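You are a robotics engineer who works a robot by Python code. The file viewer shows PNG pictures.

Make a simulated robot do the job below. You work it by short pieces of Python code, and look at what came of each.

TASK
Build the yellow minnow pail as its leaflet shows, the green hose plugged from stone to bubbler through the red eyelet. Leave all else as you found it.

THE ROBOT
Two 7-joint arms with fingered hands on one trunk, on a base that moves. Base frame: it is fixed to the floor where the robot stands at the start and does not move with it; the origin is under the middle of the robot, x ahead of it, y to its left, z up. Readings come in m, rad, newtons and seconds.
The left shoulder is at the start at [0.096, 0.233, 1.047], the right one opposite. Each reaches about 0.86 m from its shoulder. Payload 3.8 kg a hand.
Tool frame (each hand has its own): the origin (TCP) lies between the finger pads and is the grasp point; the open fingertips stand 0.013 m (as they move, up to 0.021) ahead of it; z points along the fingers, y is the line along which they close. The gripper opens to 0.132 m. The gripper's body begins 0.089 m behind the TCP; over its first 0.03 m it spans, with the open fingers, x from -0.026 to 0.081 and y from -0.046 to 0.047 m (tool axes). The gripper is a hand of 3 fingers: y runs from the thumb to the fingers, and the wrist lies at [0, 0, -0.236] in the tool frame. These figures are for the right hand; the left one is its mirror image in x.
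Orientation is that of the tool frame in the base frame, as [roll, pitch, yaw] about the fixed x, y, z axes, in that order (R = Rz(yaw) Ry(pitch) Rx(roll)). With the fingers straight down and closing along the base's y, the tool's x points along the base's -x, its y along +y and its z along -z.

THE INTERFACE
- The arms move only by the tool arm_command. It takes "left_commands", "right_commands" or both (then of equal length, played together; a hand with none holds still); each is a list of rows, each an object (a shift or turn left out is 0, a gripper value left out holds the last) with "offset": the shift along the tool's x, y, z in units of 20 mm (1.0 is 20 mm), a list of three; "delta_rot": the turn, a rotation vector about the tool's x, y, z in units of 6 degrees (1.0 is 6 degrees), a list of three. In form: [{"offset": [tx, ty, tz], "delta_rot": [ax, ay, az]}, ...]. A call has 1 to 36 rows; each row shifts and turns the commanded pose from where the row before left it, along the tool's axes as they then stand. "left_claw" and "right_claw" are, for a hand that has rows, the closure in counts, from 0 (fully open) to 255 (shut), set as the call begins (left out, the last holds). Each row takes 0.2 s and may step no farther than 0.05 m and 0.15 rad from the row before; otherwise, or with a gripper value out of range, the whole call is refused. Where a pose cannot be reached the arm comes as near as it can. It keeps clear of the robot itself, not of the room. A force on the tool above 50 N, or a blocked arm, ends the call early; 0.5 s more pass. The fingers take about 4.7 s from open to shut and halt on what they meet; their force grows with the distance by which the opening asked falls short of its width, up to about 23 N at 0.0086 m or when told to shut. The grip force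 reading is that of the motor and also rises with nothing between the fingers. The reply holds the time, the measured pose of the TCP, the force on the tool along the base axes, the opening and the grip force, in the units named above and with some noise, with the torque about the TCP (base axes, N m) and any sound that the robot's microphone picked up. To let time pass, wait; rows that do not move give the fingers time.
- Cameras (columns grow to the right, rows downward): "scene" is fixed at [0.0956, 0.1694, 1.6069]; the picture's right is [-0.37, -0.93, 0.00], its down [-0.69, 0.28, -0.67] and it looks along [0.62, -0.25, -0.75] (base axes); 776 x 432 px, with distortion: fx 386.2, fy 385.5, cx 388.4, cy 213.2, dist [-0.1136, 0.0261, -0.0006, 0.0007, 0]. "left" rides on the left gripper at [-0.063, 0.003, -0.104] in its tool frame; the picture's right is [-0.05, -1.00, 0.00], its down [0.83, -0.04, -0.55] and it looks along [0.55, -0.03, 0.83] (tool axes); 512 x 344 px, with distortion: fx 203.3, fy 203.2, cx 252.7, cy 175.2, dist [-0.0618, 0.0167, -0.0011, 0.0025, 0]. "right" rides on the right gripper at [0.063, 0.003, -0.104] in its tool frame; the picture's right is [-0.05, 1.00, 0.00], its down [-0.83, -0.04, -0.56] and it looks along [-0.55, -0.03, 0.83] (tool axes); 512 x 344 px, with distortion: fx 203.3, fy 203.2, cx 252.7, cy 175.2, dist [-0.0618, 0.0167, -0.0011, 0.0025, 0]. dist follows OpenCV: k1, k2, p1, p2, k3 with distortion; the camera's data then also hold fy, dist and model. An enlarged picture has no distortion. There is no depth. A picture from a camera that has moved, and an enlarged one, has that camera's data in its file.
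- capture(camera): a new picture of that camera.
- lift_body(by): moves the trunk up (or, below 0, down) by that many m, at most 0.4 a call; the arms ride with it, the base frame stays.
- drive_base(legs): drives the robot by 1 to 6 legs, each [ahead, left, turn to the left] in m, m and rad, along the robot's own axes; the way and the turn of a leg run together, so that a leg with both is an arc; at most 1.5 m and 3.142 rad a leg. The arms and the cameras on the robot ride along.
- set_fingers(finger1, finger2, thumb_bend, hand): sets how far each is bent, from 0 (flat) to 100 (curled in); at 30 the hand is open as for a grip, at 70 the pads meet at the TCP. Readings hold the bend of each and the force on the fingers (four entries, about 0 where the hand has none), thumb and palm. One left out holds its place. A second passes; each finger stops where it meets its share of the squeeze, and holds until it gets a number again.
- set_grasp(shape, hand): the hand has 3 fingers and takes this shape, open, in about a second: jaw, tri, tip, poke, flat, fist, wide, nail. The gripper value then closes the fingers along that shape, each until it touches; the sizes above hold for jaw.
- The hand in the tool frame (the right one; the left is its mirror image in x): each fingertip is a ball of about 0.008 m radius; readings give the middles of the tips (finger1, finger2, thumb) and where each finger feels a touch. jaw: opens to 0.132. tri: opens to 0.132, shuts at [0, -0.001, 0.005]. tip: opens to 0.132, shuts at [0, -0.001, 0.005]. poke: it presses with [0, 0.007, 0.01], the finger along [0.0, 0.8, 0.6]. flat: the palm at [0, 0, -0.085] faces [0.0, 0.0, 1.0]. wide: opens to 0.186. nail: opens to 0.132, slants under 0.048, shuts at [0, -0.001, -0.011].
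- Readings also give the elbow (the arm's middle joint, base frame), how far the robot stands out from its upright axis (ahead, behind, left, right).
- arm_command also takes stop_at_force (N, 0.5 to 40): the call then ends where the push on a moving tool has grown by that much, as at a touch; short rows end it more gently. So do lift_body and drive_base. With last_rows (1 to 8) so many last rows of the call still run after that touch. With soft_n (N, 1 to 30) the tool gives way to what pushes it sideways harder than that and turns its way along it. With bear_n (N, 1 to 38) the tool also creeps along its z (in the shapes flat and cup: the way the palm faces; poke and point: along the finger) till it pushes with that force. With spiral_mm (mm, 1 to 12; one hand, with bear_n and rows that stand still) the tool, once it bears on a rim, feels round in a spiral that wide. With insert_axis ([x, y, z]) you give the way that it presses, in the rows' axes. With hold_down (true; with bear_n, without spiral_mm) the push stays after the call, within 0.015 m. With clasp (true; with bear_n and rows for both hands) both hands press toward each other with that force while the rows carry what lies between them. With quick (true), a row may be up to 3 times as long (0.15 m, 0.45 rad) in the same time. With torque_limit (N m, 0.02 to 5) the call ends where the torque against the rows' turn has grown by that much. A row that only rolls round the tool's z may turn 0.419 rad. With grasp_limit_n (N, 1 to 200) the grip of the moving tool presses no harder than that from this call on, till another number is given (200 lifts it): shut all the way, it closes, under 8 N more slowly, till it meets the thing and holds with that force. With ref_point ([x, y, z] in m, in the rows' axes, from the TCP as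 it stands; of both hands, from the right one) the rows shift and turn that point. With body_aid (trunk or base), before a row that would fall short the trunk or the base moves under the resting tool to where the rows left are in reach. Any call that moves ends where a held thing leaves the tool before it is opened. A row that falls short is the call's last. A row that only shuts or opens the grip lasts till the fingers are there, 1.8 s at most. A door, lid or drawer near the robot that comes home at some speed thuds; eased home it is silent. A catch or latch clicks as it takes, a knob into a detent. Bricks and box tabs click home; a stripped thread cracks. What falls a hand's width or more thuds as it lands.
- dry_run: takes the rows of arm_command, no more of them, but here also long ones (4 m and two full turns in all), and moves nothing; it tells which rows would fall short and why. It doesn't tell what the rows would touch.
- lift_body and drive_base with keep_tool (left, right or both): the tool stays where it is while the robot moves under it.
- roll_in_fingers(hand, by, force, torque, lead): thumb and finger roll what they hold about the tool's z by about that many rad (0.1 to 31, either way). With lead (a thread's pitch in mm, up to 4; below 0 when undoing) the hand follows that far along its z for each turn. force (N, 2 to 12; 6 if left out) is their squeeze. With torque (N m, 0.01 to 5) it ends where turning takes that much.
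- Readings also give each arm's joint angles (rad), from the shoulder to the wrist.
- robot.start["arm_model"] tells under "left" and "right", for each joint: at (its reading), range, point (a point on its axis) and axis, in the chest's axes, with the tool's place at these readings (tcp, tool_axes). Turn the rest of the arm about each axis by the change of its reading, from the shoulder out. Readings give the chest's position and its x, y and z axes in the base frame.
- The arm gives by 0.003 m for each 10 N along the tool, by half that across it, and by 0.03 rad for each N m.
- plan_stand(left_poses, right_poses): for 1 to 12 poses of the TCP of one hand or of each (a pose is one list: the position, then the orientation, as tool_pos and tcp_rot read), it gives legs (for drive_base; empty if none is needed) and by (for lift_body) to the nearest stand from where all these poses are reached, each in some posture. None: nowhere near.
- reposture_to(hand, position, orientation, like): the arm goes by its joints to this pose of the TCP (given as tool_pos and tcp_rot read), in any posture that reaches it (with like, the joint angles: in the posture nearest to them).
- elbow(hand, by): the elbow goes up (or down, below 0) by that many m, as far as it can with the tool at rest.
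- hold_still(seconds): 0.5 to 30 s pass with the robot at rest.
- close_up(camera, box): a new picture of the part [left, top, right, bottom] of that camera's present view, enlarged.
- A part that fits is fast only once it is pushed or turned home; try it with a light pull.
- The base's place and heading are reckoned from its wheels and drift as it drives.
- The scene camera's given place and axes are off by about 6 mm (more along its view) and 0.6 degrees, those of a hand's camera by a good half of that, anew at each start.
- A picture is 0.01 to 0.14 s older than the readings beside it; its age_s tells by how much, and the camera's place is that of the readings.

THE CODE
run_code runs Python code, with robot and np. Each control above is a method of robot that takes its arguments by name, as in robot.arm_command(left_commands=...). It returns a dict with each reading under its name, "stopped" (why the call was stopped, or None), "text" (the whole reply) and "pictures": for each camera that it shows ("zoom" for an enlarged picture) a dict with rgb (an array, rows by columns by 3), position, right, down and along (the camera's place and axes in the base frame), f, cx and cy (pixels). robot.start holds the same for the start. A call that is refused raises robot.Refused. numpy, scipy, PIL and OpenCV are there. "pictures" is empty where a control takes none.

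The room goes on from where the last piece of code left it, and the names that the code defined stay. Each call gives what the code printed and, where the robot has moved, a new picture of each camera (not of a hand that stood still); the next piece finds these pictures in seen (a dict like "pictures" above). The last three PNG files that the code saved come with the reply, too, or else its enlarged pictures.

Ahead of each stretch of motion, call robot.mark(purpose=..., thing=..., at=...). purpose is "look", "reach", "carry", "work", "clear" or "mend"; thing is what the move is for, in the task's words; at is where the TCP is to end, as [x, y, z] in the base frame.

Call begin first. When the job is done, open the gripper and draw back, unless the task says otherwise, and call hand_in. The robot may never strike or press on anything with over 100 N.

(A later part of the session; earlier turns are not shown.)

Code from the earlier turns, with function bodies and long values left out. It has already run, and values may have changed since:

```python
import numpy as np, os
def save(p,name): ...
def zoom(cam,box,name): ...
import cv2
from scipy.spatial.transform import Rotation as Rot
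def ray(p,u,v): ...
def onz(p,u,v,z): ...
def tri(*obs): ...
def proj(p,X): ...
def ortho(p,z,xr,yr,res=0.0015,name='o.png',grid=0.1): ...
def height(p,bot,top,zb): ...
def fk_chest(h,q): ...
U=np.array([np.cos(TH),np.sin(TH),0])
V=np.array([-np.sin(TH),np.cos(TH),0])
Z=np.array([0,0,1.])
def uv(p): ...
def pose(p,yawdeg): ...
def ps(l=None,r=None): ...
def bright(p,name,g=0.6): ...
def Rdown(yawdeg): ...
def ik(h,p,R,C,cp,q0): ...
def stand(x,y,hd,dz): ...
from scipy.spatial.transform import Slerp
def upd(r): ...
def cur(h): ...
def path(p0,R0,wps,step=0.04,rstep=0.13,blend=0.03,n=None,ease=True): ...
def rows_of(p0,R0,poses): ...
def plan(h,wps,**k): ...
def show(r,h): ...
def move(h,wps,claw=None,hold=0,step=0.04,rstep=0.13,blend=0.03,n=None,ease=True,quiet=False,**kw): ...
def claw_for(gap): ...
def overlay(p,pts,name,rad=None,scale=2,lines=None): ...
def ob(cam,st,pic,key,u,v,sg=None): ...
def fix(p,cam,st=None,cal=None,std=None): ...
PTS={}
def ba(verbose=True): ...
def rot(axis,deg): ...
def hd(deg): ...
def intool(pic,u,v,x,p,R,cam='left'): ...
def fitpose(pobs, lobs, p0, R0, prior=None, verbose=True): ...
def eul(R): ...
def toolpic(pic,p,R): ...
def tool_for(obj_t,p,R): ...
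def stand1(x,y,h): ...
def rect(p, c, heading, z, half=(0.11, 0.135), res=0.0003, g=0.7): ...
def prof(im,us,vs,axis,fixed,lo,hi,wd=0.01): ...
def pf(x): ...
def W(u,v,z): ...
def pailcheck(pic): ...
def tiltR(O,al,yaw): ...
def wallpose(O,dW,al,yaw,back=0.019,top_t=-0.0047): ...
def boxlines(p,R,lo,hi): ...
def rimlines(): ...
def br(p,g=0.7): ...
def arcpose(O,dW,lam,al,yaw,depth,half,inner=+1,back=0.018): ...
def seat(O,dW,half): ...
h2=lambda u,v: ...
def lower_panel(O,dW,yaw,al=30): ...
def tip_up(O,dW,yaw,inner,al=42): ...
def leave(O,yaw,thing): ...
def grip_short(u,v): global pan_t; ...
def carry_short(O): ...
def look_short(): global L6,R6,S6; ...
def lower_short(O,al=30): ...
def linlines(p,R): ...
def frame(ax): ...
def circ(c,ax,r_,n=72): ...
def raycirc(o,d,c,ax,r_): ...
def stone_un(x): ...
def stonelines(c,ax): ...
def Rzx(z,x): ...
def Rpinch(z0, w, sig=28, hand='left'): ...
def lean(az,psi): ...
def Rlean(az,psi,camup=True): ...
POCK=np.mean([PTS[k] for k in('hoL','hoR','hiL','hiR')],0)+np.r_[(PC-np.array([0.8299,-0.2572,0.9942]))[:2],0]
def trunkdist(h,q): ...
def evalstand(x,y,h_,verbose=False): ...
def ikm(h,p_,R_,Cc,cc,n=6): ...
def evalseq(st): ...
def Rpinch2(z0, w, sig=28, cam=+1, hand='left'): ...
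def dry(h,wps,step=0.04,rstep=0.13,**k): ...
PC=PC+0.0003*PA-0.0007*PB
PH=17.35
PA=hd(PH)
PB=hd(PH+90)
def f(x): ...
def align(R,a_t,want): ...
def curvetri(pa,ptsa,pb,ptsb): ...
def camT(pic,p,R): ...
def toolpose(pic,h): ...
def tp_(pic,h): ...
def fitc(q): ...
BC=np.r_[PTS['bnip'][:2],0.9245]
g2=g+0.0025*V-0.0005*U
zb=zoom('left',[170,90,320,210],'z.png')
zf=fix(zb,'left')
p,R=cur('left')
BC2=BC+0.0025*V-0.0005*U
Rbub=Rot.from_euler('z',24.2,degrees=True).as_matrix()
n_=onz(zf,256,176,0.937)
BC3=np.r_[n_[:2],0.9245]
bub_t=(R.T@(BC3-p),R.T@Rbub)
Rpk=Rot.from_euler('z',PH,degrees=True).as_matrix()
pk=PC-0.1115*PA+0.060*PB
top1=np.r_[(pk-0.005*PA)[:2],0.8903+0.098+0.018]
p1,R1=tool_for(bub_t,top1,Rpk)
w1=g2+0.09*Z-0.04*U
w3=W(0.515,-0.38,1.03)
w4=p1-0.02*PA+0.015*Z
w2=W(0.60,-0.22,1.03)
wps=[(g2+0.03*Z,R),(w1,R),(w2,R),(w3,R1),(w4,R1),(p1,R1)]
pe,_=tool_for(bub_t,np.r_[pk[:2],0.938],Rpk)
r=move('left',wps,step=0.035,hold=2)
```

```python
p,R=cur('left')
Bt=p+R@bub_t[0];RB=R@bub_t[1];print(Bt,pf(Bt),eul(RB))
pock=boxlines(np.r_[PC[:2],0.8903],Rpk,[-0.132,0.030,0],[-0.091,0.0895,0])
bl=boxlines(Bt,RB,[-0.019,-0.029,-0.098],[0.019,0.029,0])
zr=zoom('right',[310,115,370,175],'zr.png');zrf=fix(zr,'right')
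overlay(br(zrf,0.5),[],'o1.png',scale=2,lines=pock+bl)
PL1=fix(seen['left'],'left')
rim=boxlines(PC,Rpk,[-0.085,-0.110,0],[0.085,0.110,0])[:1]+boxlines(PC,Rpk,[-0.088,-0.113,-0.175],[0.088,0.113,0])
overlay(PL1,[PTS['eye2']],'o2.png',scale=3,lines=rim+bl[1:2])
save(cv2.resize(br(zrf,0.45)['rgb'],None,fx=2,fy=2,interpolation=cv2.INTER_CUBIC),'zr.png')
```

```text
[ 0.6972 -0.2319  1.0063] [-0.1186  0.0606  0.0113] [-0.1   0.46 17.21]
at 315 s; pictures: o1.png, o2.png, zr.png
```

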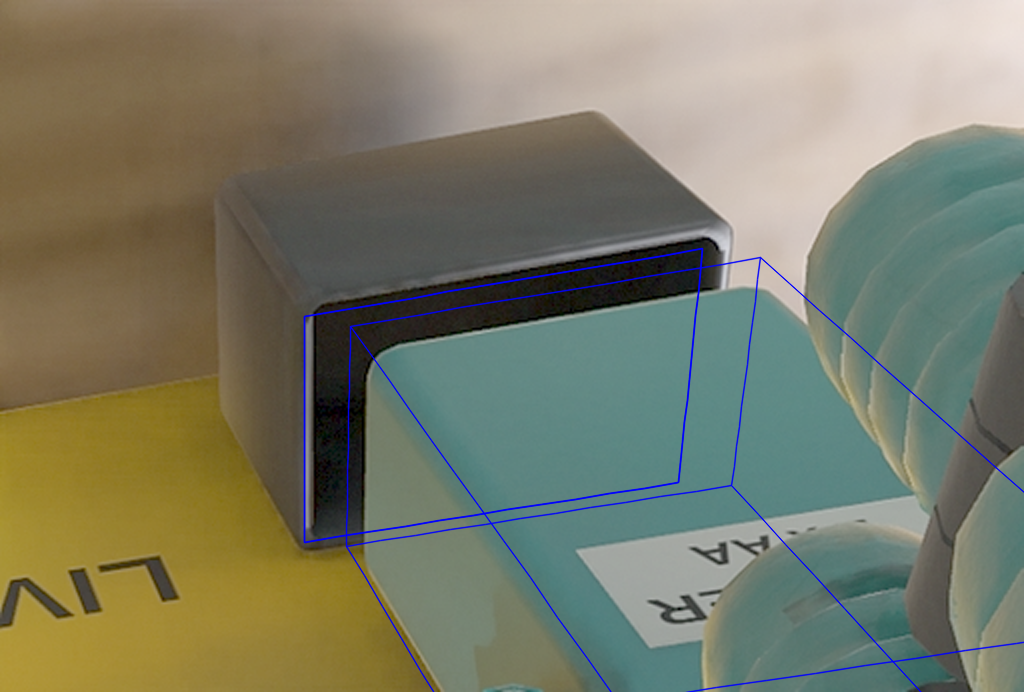

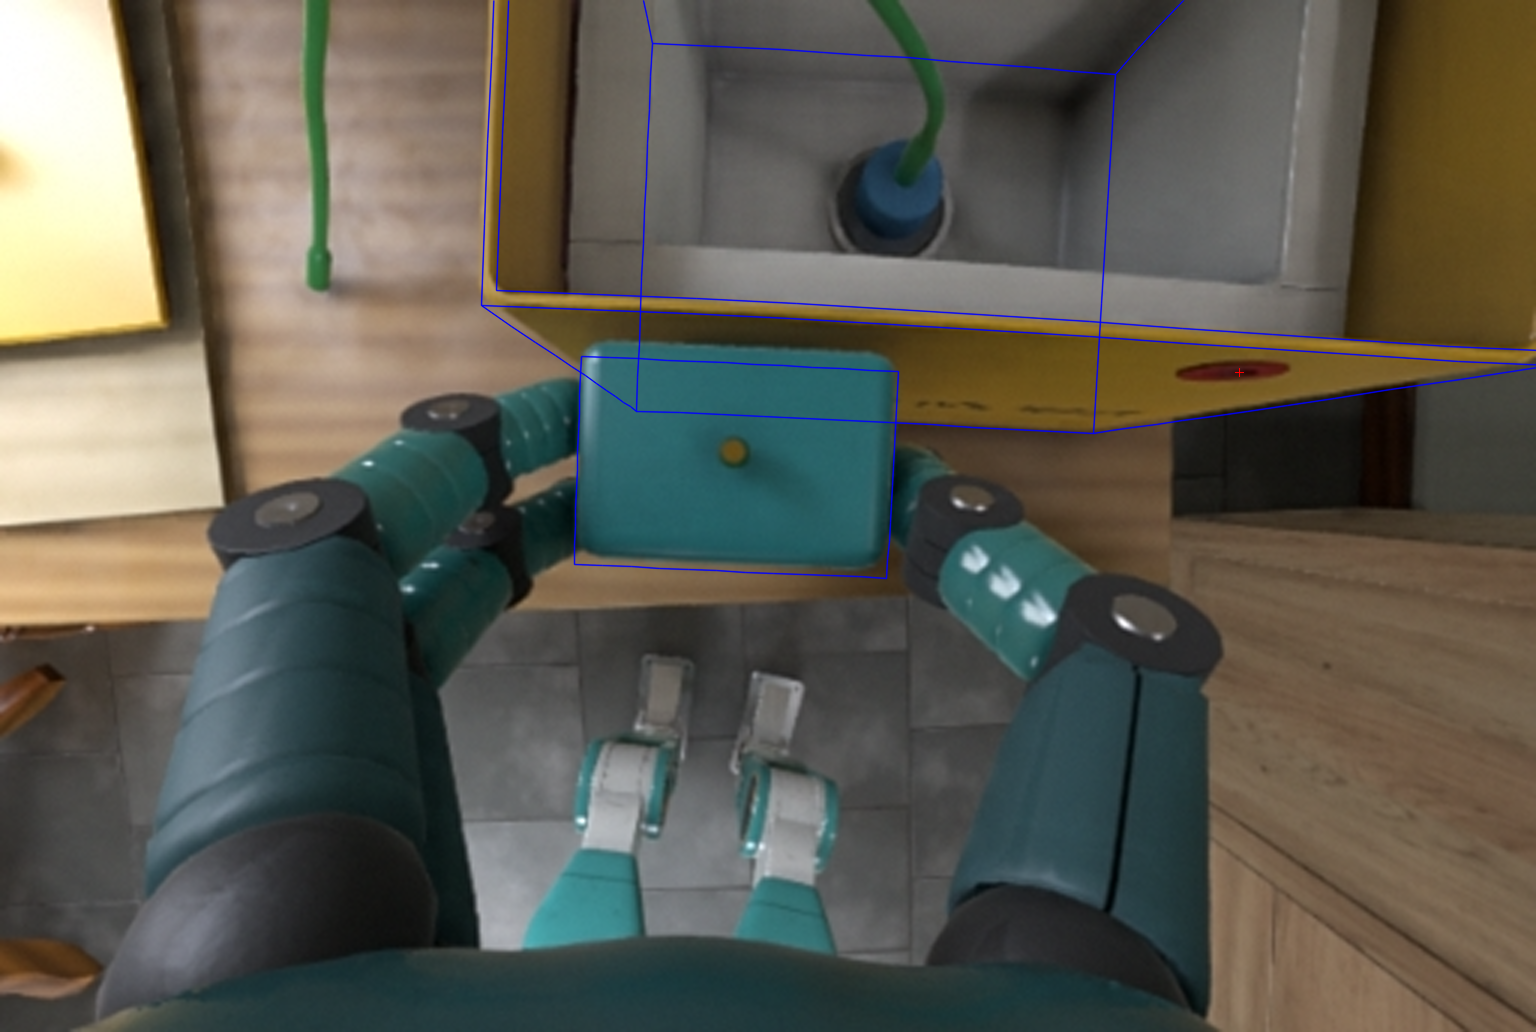

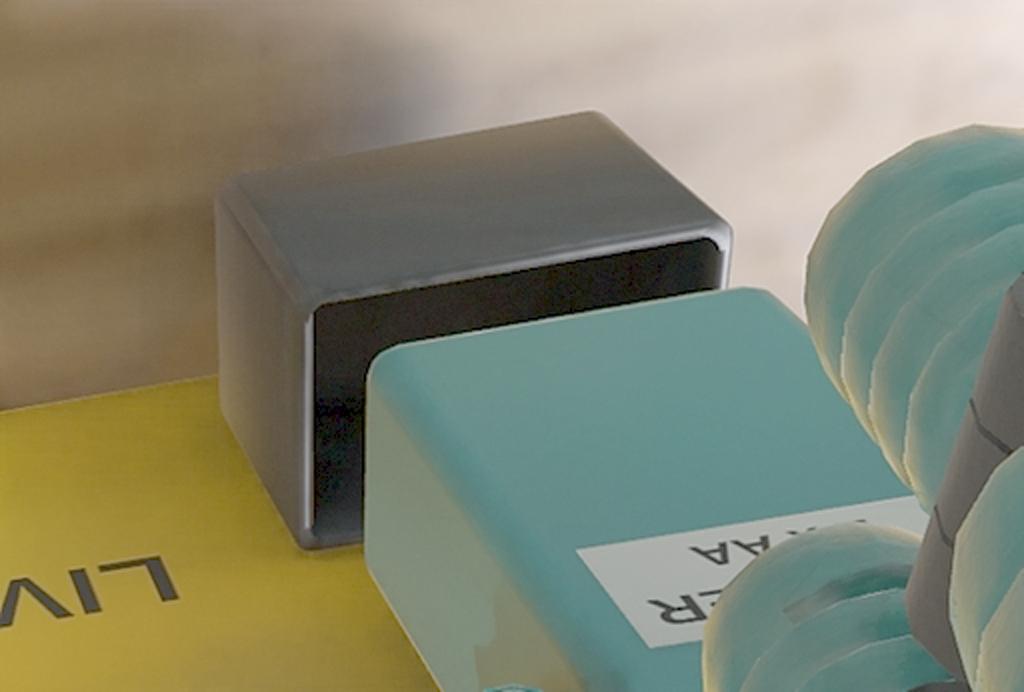

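```python
for i in range(3):
    a=robot.close_up(camera='left',box=[170,90,320,210]);zf=fix(a['pictures']['zoom'],'left')
    print(pf(onz(zf,256,176,1.0188)),toolpose(a['pictures']['zoom'],'left')[0],eul(toolpose(a['pictures']['zoom'],'left')[1]),a.get('left_tool_pos'))
save(zf,'z.png')
print('rim outer',pf(onz(PL1,800/3-.33,322/3-.33,0.995)),pf(onz(PL1,484/3-.33,200/3-.33,0.995)),'nip',pf(onz(PL1,734/3-.33,452/3-.33,1.0188)))
# pocket from right cam
for nm,(u,v) in dict(front=(520,268),right=(313,420),left=(719,270),back=(330,530),fo=(520,257),ro=(303,420),lo=(731,260),bo=(330,547)).items(): print(nm,pf(onz(zrf,u/2,v/2,0.8903)))
for zz in(0.9085,0.911):
  for nm,(u,v) in dict(front=(560,317),right=(365,470),fl=(765,285),br=(365,565)).items(): print(zz,nm,pf(onz(zrf,u/2,v/2,zz)))
```

```text
[-0.1165  0.0605  0.0238] [ 0.6942 -0.233   0.9947] [ 179.63   29.71 -162.86] None
[-0.1165  0.0605  0.0238] [ 0.6942 -0.233   0.9947] [ 179.63   29.71 -162.86] None
[-0.1165  0.0605  0.0238] [ 0.6942 -0.233   0.9947] [ 179.63   29.71 -162.86] None
rim outer [-0.0887  0.0491  0.    ] [-0.0672  0.1132  0.    ] nip [-0.1164  0.0606  0.0238]
front [-0.1338  0.0625 -0.1047]
right [-0.1133  0.0315 -0.1047]
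left [-0.1278  0.0925 -0.1047]
back [-0.0923  0.0343 -0.1047]
fo [-0.1356  0.0624 -0.1047]
ro [-0.1136  0.0299 -0.1047]
lo [-0.1291  0.0941 -0.1047]
bo [-0.0891  0.0343 -0.1047]
0.9085 front [-0.134   0.0617 -0.0865]
0.9085 right [-0.1136  0.0341 -0.0865]
0.9085 fl [-0.1337  0.0907 -0.0865]
0.9085 br [-0.0964  0.0343 -0.0865]
0.911 front [-0.1354  0.0607 -0.084 ]
0.911 right [-0.1151  0.0333 -0.084 ]
0.911 fl [-0.135   0.0895 -0.084 ]
0.911 br [-0.0981  0.0336 -0.084 ]
at 315 s; pictures: z.png
```

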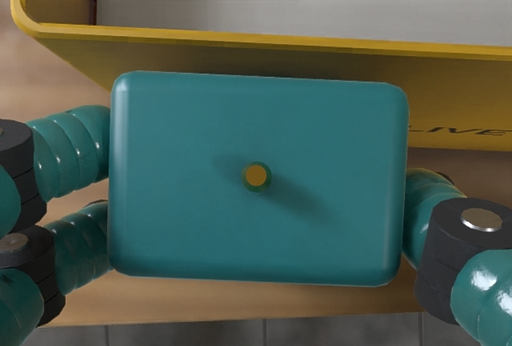

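```python
o,d=ray(zrf,400/2,147/2);t=((PC-0.1356*PA)-o)@PA/(d@PA);zb_=(o+t*d)[2];print('pocket bottom',zb_)
p,R=cur('left')
q1=p+0.0036*PA-0.008*Z
Rm=Slerp([0,1],Rot.from_matrix([R,R1]))(0.6).as_matrix()
drop=0.9083-(zb_+0.003)+0.004;print(drop)
q2=p+0.0036*PA-drop*Z
r=move('left',[(q1,Rm),(q2,Rm)],step=0.005,blend=0.002,stop_at_force=3.0)
print(p[2]-cur('left')[0][2])
zr=zoom('right',[310,115,370,175],'zr.png');save(br(zr,0.5),'zr.png')
```

```text
pocket bottom 0.8416489207369326
0.06765107926306735
t 318.4 stop: None
  left pos [ 0.6982 -0.2318  0.9275] rpy [ 179.6   30.6 -162.9] F [0.4, -0.4, -0.9] T [0.03, 0.03, -0.01] gap 0.0535 gf 9.6 ff [4.7, 4.9, 0.1, 0.1, 9.8, 0.1] bend [54.0, 54.0, 54.0] q [2.271, 0.684, -1.833, 2.131, -1.895, 1.26, 0.571]
  > left_touch: [[-0.0119, 0.0291, 0.0045], [0.0111, 0.0293, 0.0046], [0.0003, -0.0286, 0.0041]]
  > left joints allow a turn about the tool's z of: [3.665, -2.793]
0.06679999999999997
at 318 s; pictures: scene, left, zr.png
```

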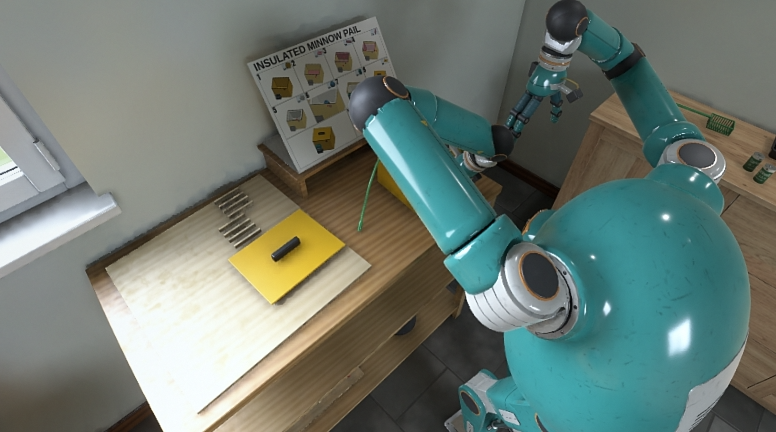

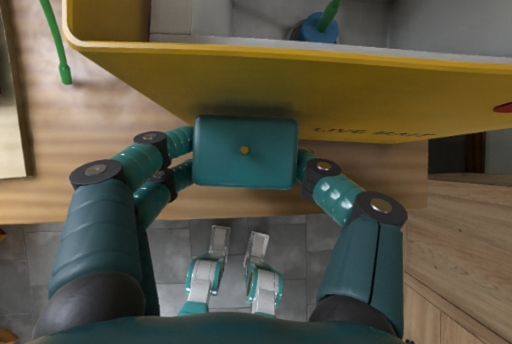

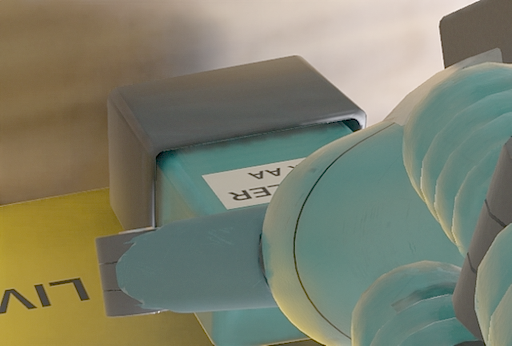

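```python
p,R=cur('left')
r=move('left',[(p-0.008*Z,R)],n=6,ease=False,stop_at_force=3.5,hold=2)
print(p[2]-cur('left')[0][2],r.get('left_mean force'))
```

```text
t 319.6 stop: stopped in row 4 (left hand): the force on the tool changed by as much as was asked; the commanded pose now lies on the row's line, as far along as the tool got
  left pos [ 0.6985 -0.2314  0.9276] rpy [ 179.7   30.5 -162.9] F [-0.3, 0.0, -0.8] T [0.0, 0.02, -0.02] gap 0.0534 gf 9.8 ff [5.0, 5.1, 0.0, 0.0, 10.1, 0.0] bend [54.0, 54.0, 54.0] q [2.269, 0.684, -1.831, 2.133, -1.895, 1.262, 0.571]
  > left_touch: [[-0.012, 0.029, 0.0055], [0.0104, 0.0287, 0.0043], [0.0, -0.0293, 0.0044]]
  > left joints allow a turn about the tool's z of: [3.665, -2.793]
  > stopped in row 4 (left hand): the force on the tool changed by as much as was asked; the commanded pose now lies on the row's line, as far along as the tool got
-9.999999999998899e-05 None
at 320 s; pictures: scene
```

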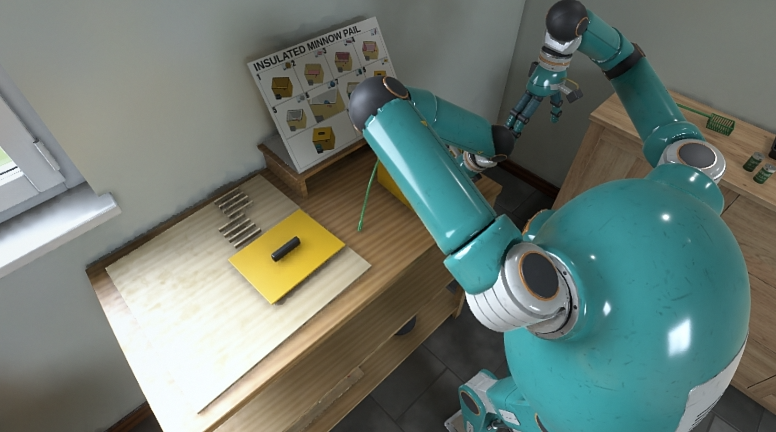

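```python
print({k:v for k,v in PTS.items()})
PL2=fix(robot.capture(camera='left')['pictures']['left'],'left')
ZS=fix(zoom('scene',[320,150,420,245],'zs.png'),'scene',0)
ZL=fix(zoom('left',[0,0,150,110],'zl.png'),'left')
PR=fix(robot.capture(camera='right')['pictures']['right'],'right');save(PR,'r.png')
```

```text
{'boardFR': array([0.5986, 0.0002, 0.8256]), 'fpBL': array([0.6637, 0.5374, 0.8438]), 'fpFL': array([0.4667, 0.446 , 0.8439]), 'h1': array([0.5745, 0.4049, 0.8438]), 'h2': array([0.6258, 0.4285, 0.8438]), 'hiL': array([ 0.7176, -0.1948,  0.8901]), 'hiR': array([ 0.7355, -0.2551,  0.8902]), 'hoL': array([ 0.675 , -0.2077,  0.8902]), 'hoR': array([ 0.6936, -0.2685,  0.8902]), 'lidBL': array([0.7359, 0.3232, 0.8399]), 'lidBR': array([0.8312, 0.1148, 0.84  ]), 'lidFL': array([0.5742, 0.2483, 0.84  ]), 'lidFR': array([0.6683, 0.0403, 0.84  ]), 'pBLbot': array([ 0.8744, -0.1238,  0.8218]), 'pFLbot': array([ 0.7152, -0.1756,  0.8218]), 'stnip': array([0.5499, 0.1451, 0.8387]), 'l1BL': array([0.8728, 0.3781, 0.9386]), 'l1FL': array([0.8577, 0.3718, 0.9386]), 'pBL': array([ 0.878 , -0.1238,  0.9949]), 'pBR': array([ 0.9436, -0.3349,  0.9949]), 'pFL': array([ 0.716 , -0.1739,  0.9949]), 's1BL': array([0.7836, 0.3364, 0.9386]), 's2BL': array([0.8287, 0.3571, 0.9386]), 's2BR': array([0.8811, 0.2405, 0.9386]), 's2FL': array([0.8138, 0.3505, 0.9386]), 's2FR': array([0.8668, 0.2339, 0.9386]), 'bnip': array([0.8756, 0.1765, 0.9369]), 'c1': array([0.8547, 0.0674, 1.0442]), 'c2': array([ 0.7393, -0.1812,  1.0459]), 'c3': array([ 0.9016, -0.1446,  1.0439]), 'eye': array([ 0.7627, -0.3383,  0.9743]), 'pFR': array([ 0.7826, -0.3864,  0.9949]), 's1BR': array([0.8368, 0.2198, 0.9385]), 's1FR': array([0.8219, 0.2135, 0.9386]), 'eye2': array([ 0.7618, -0.3384,  0.9743]), 'hiR2': array([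 0.734 , -0.2542,  0.8903]), 'hoL2': array([ 0.6733, -0.2086,  0.8903]), 'hoR2': array([ 0.692 , -0.2676,  0.8904]), 'l1BR': array([0.9642, 0.1822, 0.9386]), 'l1FR': array([0.9478, 0.1754, 0.9387]), 'l2BR': array([1.009 , 0.2011, 0.9385]), 'l2FR': array([0.9925, 0.1941, 0.9386]), 'linBR': array([ 0.9547, -0.346 ,  0.9417]), 'pBR2': array([ 0.9421, -0.3329,  0.995 ]), 'pFL2': array([ 0.7136, -0.1747,  0.995 ]), 'pFR2': array([ 0.7795, -0.3861,  0.995 ]), 'tc': array([ 0.7138, -0.4545,  0.8251])}
at 320 s; pictures: zs.png, zl.png, r.png
```

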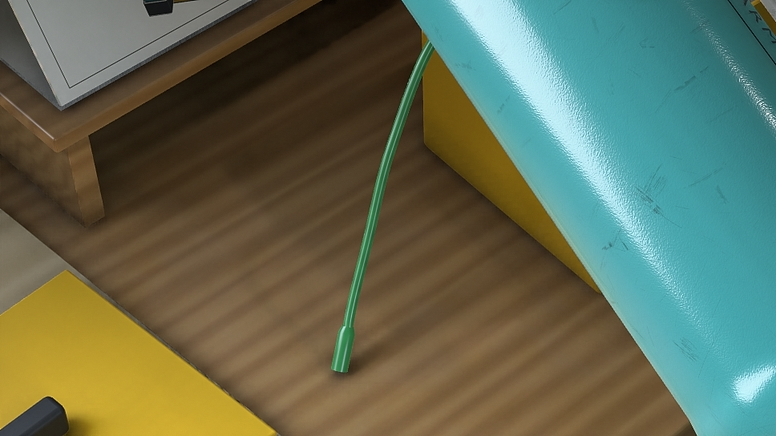

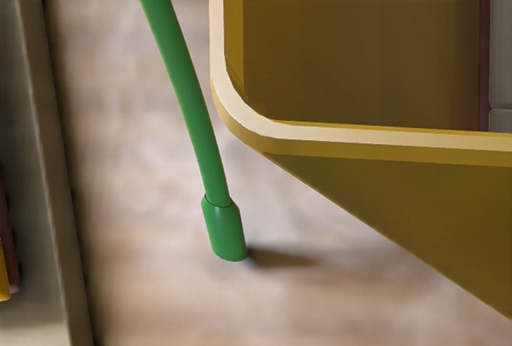

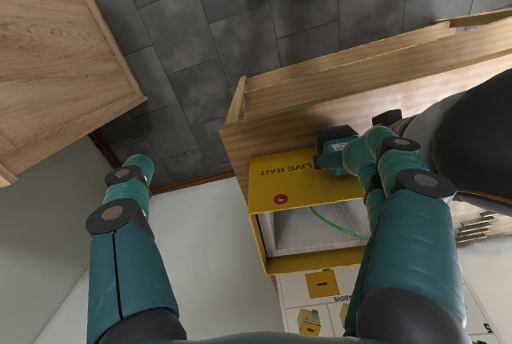

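```python
def greenmask(p):
    im=p['rgb'].astype(float);R_,G_,B_=im[...,0],im[...,1],im[...,2]
    return (G_>R_*1.15+3)&(G_>B_*1.2+3)
def rowsg(p,rows,x0=0,x1=10000):
    m=greenmask(p);out=[]
    for v in rows:
        xs=np.nonzero(m[v])[0];xs=xs[(xs>=x0)&(xs<x1)]
        if len(xs): out.append(((xs.min()+xs.max())/2,v))
    return out
cs=rowsg(ZS,range(50,370,10),300,450);cl=rowsg(ZL,range(2,256,15),100,260);c1=rowsg(PL1,range(1,96,6),90,125)
print(tri((ZS,340,369),(ZL,232,252),(PL1,106,93.5)),tri((ZS,348,327),(ZL,217,200),(PL1,106,83)))
HB=[]
for X,e in curvetri(PL1,c1,ZS,cs): print('a',X,pf(X),e)
for X,e in curvetri(ZL,cl,ZS,cs): print('b',X,pf(X),e);HB.append(X)
# stone
print(pf(tri((PL1,301.5,58),(PL2,321,28))[0]),pf(onz(PL1,297,66,0.85)),pf(onz(PL1,301,59,0.885)))
```

```text
(array([ 0.7163, -0.0088,  0.8238]), [0.0006, 0.0007, 0.0013]) (array([ 0.7287, -0.0189,  0.8433]), [0.0007, 0.0004, 0.0007])
a [ 0.7812 -0.0746  0.9437] [ 0.0086  0.1856 -0.0513] [0.0001, 0.0001]
a [ 0.7787 -0.0713  0.9387] [ 0.0072  0.1896 -0.0563] [0.0001, 0.0001]
a [ 0.7761 -0.0674  0.933 ] [ 0.0059  0.194  -0.062 ] [0.0, 0.0]
a [ 0.7732 -0.0637  0.9274] [ 0.0042  0.1984 -0.0676] [0.0001, 0.0001]
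a [ 0.7703 -0.0603  0.9215] [ 0.0025  0.2026 -0.0735] [0.0001, 0.0001]
a [ 0.7672 -0.0569  0.9157] [ 0.0005  0.2067 -0.0793] [0.0, 0.0]
a [ 0.7641 -0.0534  0.9089] [-0.0014  0.211  -0.0861] [0.0001, 0.0001]
a [ 0.7603 -0.05    0.9026] [-0.0041  0.2154 -0.0924] [0.0001, 0.0001]
a [ 0.7569 -0.0467  0.8954] [-0.0063  0.2195 -0.0996] [0.0001, 0.0001]
a [ 0.7531 -0.0425  0.887 ] [-0.0087  0.2247 -0.108 ] [0.0, 0.0]
a [ 0.7485 -0.0382  0.8791] [-0.0118  0.2302 -0.1159] [0.0001, 0.0001]
a [ 0.7437 -0.0333  0.8703] [-0.0149  0.2363 -0.1247] [0.0001, 0.0001]
a [ 0.7385 -0.0283  0.8616] [-0.0184  0.2425 -0.1334] [0.0001, 0.0001]
a [ 0.7328 -0.0228  0.8513] [-0.0222  0.2496 -0.1437] [0.0, 0.0]
a [ 0.7263 -0.0171  0.8417] [-0.0267  0.2569 -0.1533] [0.0001, 0.0001]
a [ 0.7196 -0.0119  0.8319] [-0.0315  0.2638 -0.1631] [0.0, 0.0]
b [ 0.76   -0.0488  0.8982] [-0.004   0.2166 -0.0968] [0.0, 0.0]
b [ 0.7584 -0.0474  0.8952] [-0.0051  0.2184 -0.0998] [0.0, 0.0]
b [ 0.7567 -0.0459  0.8921] [-0.0063  0.2203 -0.1029] [0.0002, 0.0002]
b [ 0.7549 -0.0439  0.8884] [-0.0074  0.2228 -0.1066] [0.0001, 0.0001]
b [ 0.7531 -0.0419  0.8846] [-0.0086  0.2252 -0.1104] [0.0, 0.0]
b [ 0.7511 -0.04    0.8808] [-0.0099  0.2276 -0.1141] [0.0, 0.0]
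b [ 0.749  -0.0381  0.8771] [-0.0113  0.2301 -0.1179] [0.0001, 0.0001]
b [ 0.7469 -0.0356  0.8725] [-0.0125  0.2331 -0.1225] [0.0001, 0.0001]
b [ 0.7445 -0.0333  0.8681] [-0.0142  0.2361 -0.1269] [0.0, 0.0]
b [ 0.742  -0.0306  0.8637] [-0.0157  0.2393 -0.1313] [0.0001, 0.0001]
b [ 0.7392 -0.0279  0.8586] [-0.0176  0.2428 -0.1364] [0.0001, 0.0001]
b [ 0.7363 -0.025   0.8535] [-0.0195  0.2464 -0.1415] [0.0001, 0.0001]
b [ 0.7333 -0.0228  0.8492] [-0.0217  0.2494 -0.1457] [0.0001, 0.0001]
b [ 0.7295 -0.0194  0.8441] [-0.0243  0.2537 -0.1509] [0.0001, 0.0001]
b [ 0.7263 -0.0168  0.8388] [-0.0266  0.2571 -0.1562] [0.0001, 0.0001]
b [ 0.7225 -0.0138  0.8333] [-0.0293  0.2611 -0.1617] [0.0001, 0.0001]
b [ 0.7185 -0.0107  0.8278] [-0.0322  0.2653 -0.1672] [0.0002, 0.0002]
[ 0.0069 -0.0012 -0.1278] [ 0.0053  0.0006 -0.145 ] [-0.0031  0.004  -0.11  ]
at 320 s; pictures: none, as the robot has not moved
```

```python
ZR=fix(zoom('right',[270,170,400,280],'zr.png'),'right')
m=greenmask(ZR);pts=[]
for u in range(150,380,8):
    ys=np.nonzero(m[:,u])[0];ys=ys[ys>110]
    if len(ys):pts.append((u,np.median(ys)))
print(pts)
c2=rowsg(PL1,range(1,60,5),280,325);print(c2)
for X,e in curvetri(PL1,c2,ZR,pts): print(X,pf(X),e)
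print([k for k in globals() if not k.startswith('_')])
save(cv2.resize(br(PL1)['rgb'][0:110,240:370],None,fx=6,fy=6,interpolation=cv2.INTER_CUBIC),'st.png')
```

```text
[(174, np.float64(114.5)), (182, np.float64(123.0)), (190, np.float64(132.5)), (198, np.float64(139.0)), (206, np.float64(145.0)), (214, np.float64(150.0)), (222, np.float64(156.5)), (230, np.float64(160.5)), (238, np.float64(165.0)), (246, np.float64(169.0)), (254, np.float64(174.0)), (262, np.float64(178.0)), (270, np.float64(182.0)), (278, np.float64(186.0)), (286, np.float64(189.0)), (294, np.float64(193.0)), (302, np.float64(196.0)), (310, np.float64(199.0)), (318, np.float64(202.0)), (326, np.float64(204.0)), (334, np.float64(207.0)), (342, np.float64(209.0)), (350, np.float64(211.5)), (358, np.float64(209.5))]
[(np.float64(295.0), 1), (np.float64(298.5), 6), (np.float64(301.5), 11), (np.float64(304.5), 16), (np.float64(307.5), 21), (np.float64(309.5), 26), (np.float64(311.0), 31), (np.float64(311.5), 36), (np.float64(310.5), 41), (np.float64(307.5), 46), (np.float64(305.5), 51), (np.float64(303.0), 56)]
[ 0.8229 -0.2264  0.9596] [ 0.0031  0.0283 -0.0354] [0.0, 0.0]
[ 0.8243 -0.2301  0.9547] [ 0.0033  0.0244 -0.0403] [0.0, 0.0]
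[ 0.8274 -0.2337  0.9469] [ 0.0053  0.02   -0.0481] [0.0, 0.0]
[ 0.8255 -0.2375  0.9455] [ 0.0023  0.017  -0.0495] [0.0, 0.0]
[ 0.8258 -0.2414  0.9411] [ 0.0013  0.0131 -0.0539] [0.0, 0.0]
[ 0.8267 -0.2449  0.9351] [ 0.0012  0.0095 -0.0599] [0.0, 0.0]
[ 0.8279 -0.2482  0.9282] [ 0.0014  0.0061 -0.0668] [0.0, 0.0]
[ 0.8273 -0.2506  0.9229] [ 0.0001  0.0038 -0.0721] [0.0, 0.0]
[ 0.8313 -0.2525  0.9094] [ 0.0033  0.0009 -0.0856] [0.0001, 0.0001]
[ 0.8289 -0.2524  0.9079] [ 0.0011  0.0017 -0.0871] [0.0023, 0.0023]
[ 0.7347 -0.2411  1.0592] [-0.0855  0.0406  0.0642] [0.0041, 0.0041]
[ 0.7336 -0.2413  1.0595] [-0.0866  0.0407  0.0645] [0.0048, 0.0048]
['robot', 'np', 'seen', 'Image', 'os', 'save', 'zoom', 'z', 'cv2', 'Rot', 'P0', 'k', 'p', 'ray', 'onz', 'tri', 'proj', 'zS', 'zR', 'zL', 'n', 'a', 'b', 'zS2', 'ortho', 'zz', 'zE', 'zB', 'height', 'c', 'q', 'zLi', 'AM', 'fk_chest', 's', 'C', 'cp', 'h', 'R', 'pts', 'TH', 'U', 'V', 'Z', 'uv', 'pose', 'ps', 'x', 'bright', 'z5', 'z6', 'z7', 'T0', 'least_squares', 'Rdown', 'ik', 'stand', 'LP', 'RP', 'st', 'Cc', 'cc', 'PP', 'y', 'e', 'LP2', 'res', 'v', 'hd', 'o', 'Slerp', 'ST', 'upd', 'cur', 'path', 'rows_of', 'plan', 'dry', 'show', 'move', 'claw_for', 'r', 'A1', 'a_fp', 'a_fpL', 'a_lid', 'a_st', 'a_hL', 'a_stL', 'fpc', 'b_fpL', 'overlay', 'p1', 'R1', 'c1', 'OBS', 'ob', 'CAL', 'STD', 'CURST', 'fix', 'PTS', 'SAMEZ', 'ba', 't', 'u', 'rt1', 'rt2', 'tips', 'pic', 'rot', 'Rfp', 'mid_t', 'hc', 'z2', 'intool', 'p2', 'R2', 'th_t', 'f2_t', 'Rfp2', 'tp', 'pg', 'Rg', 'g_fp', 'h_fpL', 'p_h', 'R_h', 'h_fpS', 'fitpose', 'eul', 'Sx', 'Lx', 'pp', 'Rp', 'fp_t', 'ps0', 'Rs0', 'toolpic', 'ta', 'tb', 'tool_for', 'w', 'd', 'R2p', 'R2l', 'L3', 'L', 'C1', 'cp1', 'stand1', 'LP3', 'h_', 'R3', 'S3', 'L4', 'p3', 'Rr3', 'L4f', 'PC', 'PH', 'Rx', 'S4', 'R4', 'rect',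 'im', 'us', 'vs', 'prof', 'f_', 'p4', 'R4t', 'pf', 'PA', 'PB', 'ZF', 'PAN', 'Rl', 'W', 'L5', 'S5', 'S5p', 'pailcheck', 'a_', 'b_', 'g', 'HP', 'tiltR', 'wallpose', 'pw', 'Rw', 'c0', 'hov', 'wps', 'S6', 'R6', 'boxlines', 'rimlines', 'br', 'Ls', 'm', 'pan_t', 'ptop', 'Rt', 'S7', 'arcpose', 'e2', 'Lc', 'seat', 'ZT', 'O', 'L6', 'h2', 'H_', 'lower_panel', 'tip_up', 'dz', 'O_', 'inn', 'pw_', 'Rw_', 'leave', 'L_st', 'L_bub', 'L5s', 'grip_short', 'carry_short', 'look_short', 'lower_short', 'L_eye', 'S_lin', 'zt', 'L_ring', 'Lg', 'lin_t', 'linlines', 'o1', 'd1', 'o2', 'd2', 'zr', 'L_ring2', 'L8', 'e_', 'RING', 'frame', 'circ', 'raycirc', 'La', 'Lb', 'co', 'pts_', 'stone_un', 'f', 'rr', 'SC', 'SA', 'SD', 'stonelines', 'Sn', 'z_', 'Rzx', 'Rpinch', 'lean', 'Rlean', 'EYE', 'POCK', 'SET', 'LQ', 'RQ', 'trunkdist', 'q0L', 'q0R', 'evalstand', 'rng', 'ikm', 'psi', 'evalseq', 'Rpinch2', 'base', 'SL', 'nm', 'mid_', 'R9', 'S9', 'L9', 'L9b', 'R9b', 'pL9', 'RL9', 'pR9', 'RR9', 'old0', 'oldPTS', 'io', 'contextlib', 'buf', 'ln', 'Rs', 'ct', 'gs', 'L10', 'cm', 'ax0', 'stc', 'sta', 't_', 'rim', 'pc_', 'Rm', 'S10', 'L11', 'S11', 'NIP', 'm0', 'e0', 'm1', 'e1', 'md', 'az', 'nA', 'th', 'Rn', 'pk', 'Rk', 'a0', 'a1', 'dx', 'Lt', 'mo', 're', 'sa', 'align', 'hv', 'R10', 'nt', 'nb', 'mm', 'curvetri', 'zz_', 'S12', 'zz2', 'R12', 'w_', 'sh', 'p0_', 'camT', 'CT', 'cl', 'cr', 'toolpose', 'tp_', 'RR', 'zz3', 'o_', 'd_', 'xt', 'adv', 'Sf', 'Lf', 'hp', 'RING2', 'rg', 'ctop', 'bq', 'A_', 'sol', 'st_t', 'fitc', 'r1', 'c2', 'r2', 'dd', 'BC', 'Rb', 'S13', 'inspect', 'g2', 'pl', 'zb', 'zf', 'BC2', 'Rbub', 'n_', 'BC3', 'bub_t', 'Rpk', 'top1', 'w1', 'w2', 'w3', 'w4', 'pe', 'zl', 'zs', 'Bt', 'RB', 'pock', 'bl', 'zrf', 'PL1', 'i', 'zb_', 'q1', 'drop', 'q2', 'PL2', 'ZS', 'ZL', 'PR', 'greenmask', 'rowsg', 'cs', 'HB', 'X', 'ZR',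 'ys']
at 320 s; pictures: zr.png, st.png
```

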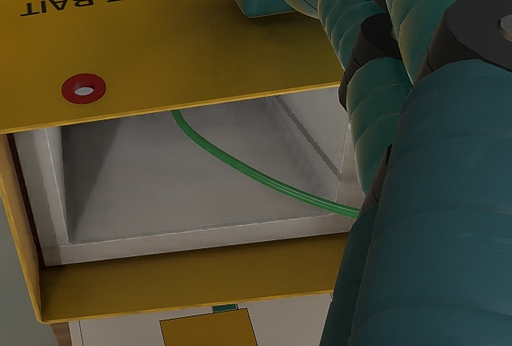

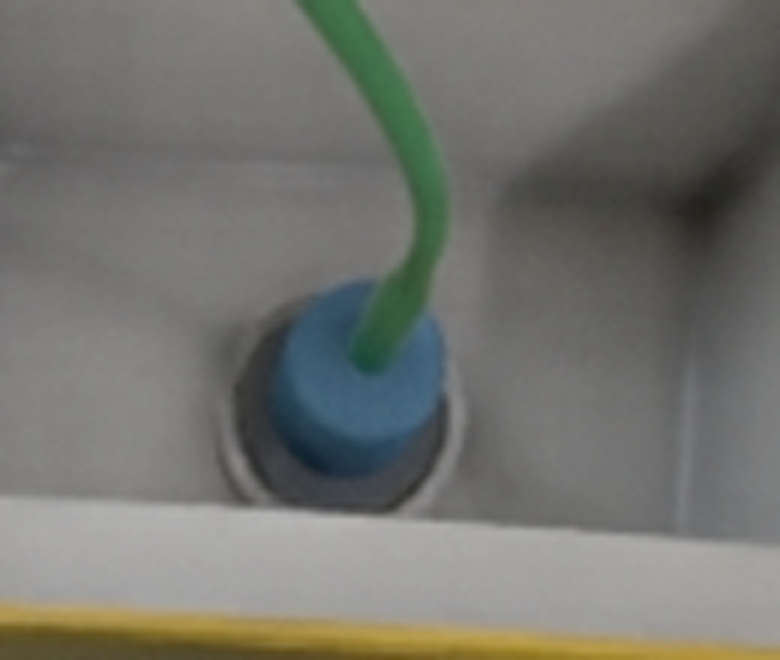

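```python
from scipy.optimize import minimize
import time
def PF(u,v,z): return np.r_[(PC+u*PA+v*PB)[:2],z]
def pfa(x): q=pf(x);q[2]=x[2];return q
def sdbox(P,c,h):
    q=np.abs(P-c)-h;return np.linalg.norm(np.maximum(q,0),axis=-1)+np.minimum(q.max(-1),0)
BX=[((0.0885,0,0.907),(0.0035,0.113,0.088)),((-0.0885,0,0.907),(0.0035,0.113,0.088)),((0,0.1135,0.907),(0.088,0.0035,0.088)),((0,-0.1135,0.907),(0.088,0.0035,0.088)),
    ((0.074,0,0.89),(0.0135,0.113,0.068)),((-0.074,0,0.89),(0.0135,0.113,0.068)),((0,0.099,0.89),(0.088,0.0135,0.068)),((0,-0.099,0.89),(0.088,0.0135,0.068)),((0,0,0.72),(1,1,0.0995)),((0,0,0.82),(0.08,0.1,0.022))]
BXc=np.array([b[0] for b in BX]);BXh=np.array([b[1] for b in BX])
def sdf(P,hand=None):
    d=sdbox(P[:,None],BXc[None],BXh[None]).min(1)
    if hand is not None:
        Q=(P-hand[0])@hand[1]
        d=np.minimum(d,sdbox(Q,np.array([-0.028,0,-0.17]),np.array([0.054,0.046,0.081])))
        d=np.minimum(d,sdbox(Q,np.array([0,0,-0.06]),np.array([0.02,0.035,0.035])))
    return d
def expm(v):
    return Rot.from_rotvec(v).as_matrix()
def rodsolve(Fs,L,lg,end=None,P0=np.array([0.002,0,0.900]),F0=None,GJ=0.77,it=60,freespin=False,hand=True):
    # Fs: N frames, x axis = tangent. energy in units EI=1, w=1/lg^3
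    N=len(Fs);l=L/N;w=1/lg**3;lam=1.0
    def resid(Fs,jac):
        T=Fs[:,:,0];P=P0+np.cumsum(T*l,0)
        A=np.concatenate([[F0],Fs]+([[end[1]]] if end else []))
        om=Rot.from_matrix(np.einsum('nji,njk->nik',A[:-1],A[1:])).as_rotvec();M=len(om)
        K=np.sqrt(np.tile([GJ,1,1],(M,1))/l);K[0]*=1.41
        if freespin:K[0,0]*=0.01
        if end:K[-1]*=1.41
        hh=end if (end and hand) else None
        dd=sdf(P,hh)-0.0033;kc=4000.;pen=np.minimum(dd,0)*kc
        rs=[(K*om).ravel(),pen];
        if end: rs.append(4000*(P[-1]-end[0]))
        r=np.concatenate(rs);E=0.5*r@r+w*l*P[:,2].sum()
        if not jac:return E,P
        J1=np.zeros((M,3,N,3))
        for i in range(M):
            if i<N:J1[i,:,i]=K[i][:,None]*(A[i].T+A[i+1].T)/2
            if i>0:J1[i,:,i-1]=-K[i][:,None]*(A[i].T+A[i+1].T)/2
        S=np.zeros((N,3,3));S[:,0,1]=T[:,2];S[:,0,2]=-T[:,1];S[:,1,0]=-T[:,2];S[:,1,2]=T[:,0];S[:,2,0]=T[:,1];S[:,2,1]=-T[:,0];S*=l
        JP=(np.tril(np.ones((N,N)))[:,None,:,None]*S.transpose(1,0,2)[None]).reshape(N,3,3*N)
        gr=np.stack([(sdf(P+1e-5*e,hh)-0.0033-dd)/1e-5 for e in np.eye(3)],1)*(dd<0)[:,None]*kc
        Js=[J1.reshape(3*M,3*N),np.einsum('nk,nkj->nj',gr,JP)]
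        if end:Js.append(4000*JP[-1])
        J=np.concatenate(Js);return E,P,J.T@r+w*l*JP[:,2].sum(0),J.T@J,om/l
    for k in range(it):
        E,P,gq,H,om=resid(Fs,True)
        for tr in range(8):
            dx=-np.linalg.solve(H+lam*np.eye(3*N),gq).reshape(N,3)
            mx=np.abs(dx).max();dx*=min(1,0.05/mx)
            F2=expm(dx)@Fs;E2,P2=resid(F2,False)
            if E2<E: Fs=F2;lam=max(lam/3,0.05);break
            lam*=4
        if E-E2<1e-4:break
    return Fs,P,E,om
def initrod(L,N,azim=90):
    ctrl=np.array([[0.002,0,0.9],[0.002,0.004,0.923],[0.003,0.028,0.96],[0.008,0.07,0.992],[0.012,0.113,1.001],[0.012,0.155,0.978],[0.0086,0.1856,0.9437],[-0.004,0.2166,0.8982],[-0.0243,0.2537,0.8441],[-0.034,0.268,0.824]])
    from scipy.interpolate import CubicSpline
    s=np.r_[0,np.cumsum(np.linalg.norm(np.diff(ctrl,axis=0),axis=1))];sp=CubicSpline(s,ctrl)
    F0=Rzx(np.array([0,1.,0]),np.array([0,0,1.]));F=F0;out=[]
    for i in range(N):
        t=sp((i+.5)*L/N,1);t/=np.linalg.norm(t);F=align(F,np.array([1.,0,0]),t);out.append(F)
    return F0,np.array(out),s[-1]
F0,Fs,Lt_=initrod(0.39,39);print(Lt_)
for lg in(0.09,0.105,0.12,0.135,0.15):
    t0=time.time();F,P,E,om=rodsolve(Fs,0.39,lg,F0=F0,it=200)
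    print(lg,P[[3,6,10,15,20,26,32,38]].round(3).tolist(),round(time.time()-t0,2))
```

```text
0.4102412421559535
0.09 [[0.002, 0.008, 0.939], [0.003, 0.023, 0.965], [0.004, 0.054, 0.99], [0.005, 0.102, 1.0], [0.005, 0.145, 0.977], [0.001, 0.18, 0.929], [-0.005, 0.207, 0.876], [-0.014, 0.234, 0.823]] 0.04
0.105 [[0.002, 0.008, 0.939], [0.002, 0.023, 0.965], [0.003, 0.054, 0.99], [0.004, 0.102, 1.0], [0.005, 0.147, 0.98], [0.005, 0.185, 0.933], [0.006, 0.213, 0.881], [0.006, 0.239, 0.826]] 0.02
0.12 [[0.002, 0.008, 0.939], [0.002, 0.024, 0.964], [0.003, 0.055, 0.989], [0.004, 0.104, 0.999], [0.005, 0.151, 0.984], [0.006, 0.197, 0.946], [0.006, 0.236, 0.9], [0.007, 0.272, 0.853]] 0.02
0.135 [[0.002, 0.009, 0.939], [0.003, 0.025, 0.964], [0.003, 0.057, 0.987], [0.004, 0.105, 0.999], [0.005, 0.154, 0.989], [0.006, 0.206, 0.959], [0.007, 0.253, 0.922], [0.008, 0.298, 0.883]] 0.02
0.15 [[0.002, 0.009, 0.939], [0.003, 0.026, 0.963], [0.003, 0.058, 0.986], [0.005, 0.107, 0.998], [0.006, 0.156, 0.992], [0.007, 0.212, 0.971], [0.008, 0.265, 0.943], [0.009, 0.317, 0.913]] 0.02
at 320 s; pictures: none, as the robot has not moved
```

```python
LG=0.115;Lg_=0.324;N_=32
def topf(p,R): return pfa(p),Rpk.T@R
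def frompf(p,R): return PF(*p),Rpk@R
Gp=np.array([0.7575,-0.047,0.894]);Gt=np.array([-0.406,0.406,-0.819]);Gt/=np.linalg.norm(Gt)
def Rgrip(roll): return Rzx(-Z,Gt)@Rot.from_euler('x',roll,degrees=True).as_matrix()
def simcarry(roll,wps,freespin=False,L=Lg_):
    F0,Fs,_=initrod(L,N_)
    p0,R0=topf(Gp,Rgrip(roll))
    rel=Fs[-1].T@R0;a=np.arctan2(rel[2,1],rel[1,1]);Rx_=Rot.from_euler('x',a).as_matrix();Fs=Fs@Rx_;F0=F0@Rx_
    out=[]
    for q,Q in [(p0,R0)]+path(p0,R0,wps,step=0.01,rstep=0.05,blend=0.03):
        Fs,P,E,om=rodsolve(Fs,L,LG,end=(q,Q),F0=F0,it=40,freespin=freespin);out.append((P,E,om,q,Q,Fs,F0))
    return out
def drawrods(sets,name):
    ims=[]
    for out in sets:
        im=np.full((360,1080,3),255,'u1');sc=800
        views=[lambda P:np.stack([230-P[:,1]*sc,200-P[:,0]*sc],1),lambda P:np.stack([600-P[:,1]*sc,340-(P[:,2]-0.82)*sc],1),lambda P:np.stack([880+P[:,0]*sc,340-(P[:,2]-0.82)*sc],1)]
        for vw in views:
            for Ls in boxlines(np.zeros(3),np.eye(3),[-0.085,-0.11,0.82],[0.085,0.11,0.995])+boxlines(np.zeros(3),np.eye(3),[-0.06,-0.085,0.84],[0.06,0.085,0.958]): cv2.polylines(im,[vw(np.array(Ls)).astype('i4')],False,(180,180,0),1)
            idx=np.linspace(0,len(out)-1,6).astype(int)
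            for j,i in enumerate(idx):
                cv2.polylines(im,[vw(out[i][0]).astype('i4')],False,(255,0,0) if j==5 else (200-35*j,200-35*j,255),2 if j==5 else 1,cv2.LINE_AA)
        ims.append(im)
    save(np.concatenate(ims),name)
Rth=Rdown(0)
def Rp_(yaw,pitch): # tool x heading yaw (pail frame), pitched down
    return Rzx(-Z,np.cos(np.radians(pitch))*hd(yaw)-np.sin(np.radians(pitch))*Z)
ccw=[(np.array([0,0.21,1.02]),Rp_(125,30)),(np.array([0.0,0.08,1.08]),Rp_(155,5)),(np.array([0.02,-0.05,1.05]),Rth),(np.array([0.02,-0.06,0.978]),Rth),(np.array([-0.055,-0.06,0.976]),Rth)]
sets=[]
for roll,fs in((0,False),(60,False),(-60,False),(0,True)):
    o=simcarry(roll,ccw,fs);sets.append(o)
    print(roll,fs,'z head',Rgrip(roll)[:,2].round(2),'max k stone',max(np.linalg.norm(x[2][1,1:]) for x in o).round(1),'start',np.linalg.norm(o[0][2][1,1:]).round(1),'twist',o[-1][2][5,0].round(1),'k grip',o[-1][2][-2].round(1),'E',round(o[-1][1],1))
drawrods(sets,'rods.png')
```

```text
0 False z head [ 0.  0. -1.] max k stone 28.3 start 15.0 twist 4.9 k grip [ 5.  19.1 -4.7] E 274.2
60 False z head [-0.61 -0.61 -0.5 ] max k stone 21.8 start 15.9 twist 9.1 k grip [ 9.1 16.1 -1.9] E 264.6
-60 False z head [ 0.61  0.61 -0.5 ] max k stone 29.0 start 15.8 twist 6.3 k grip [ 6.2 18.  -0.1] E 277.6
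0 True z head [ 0.  0. -1.] max k stone 27.6 start 15.0 twist 2.7 k grip [ 2.  19.1 -8.8] E 269.4
at 320 s; pictures: rods.png
```

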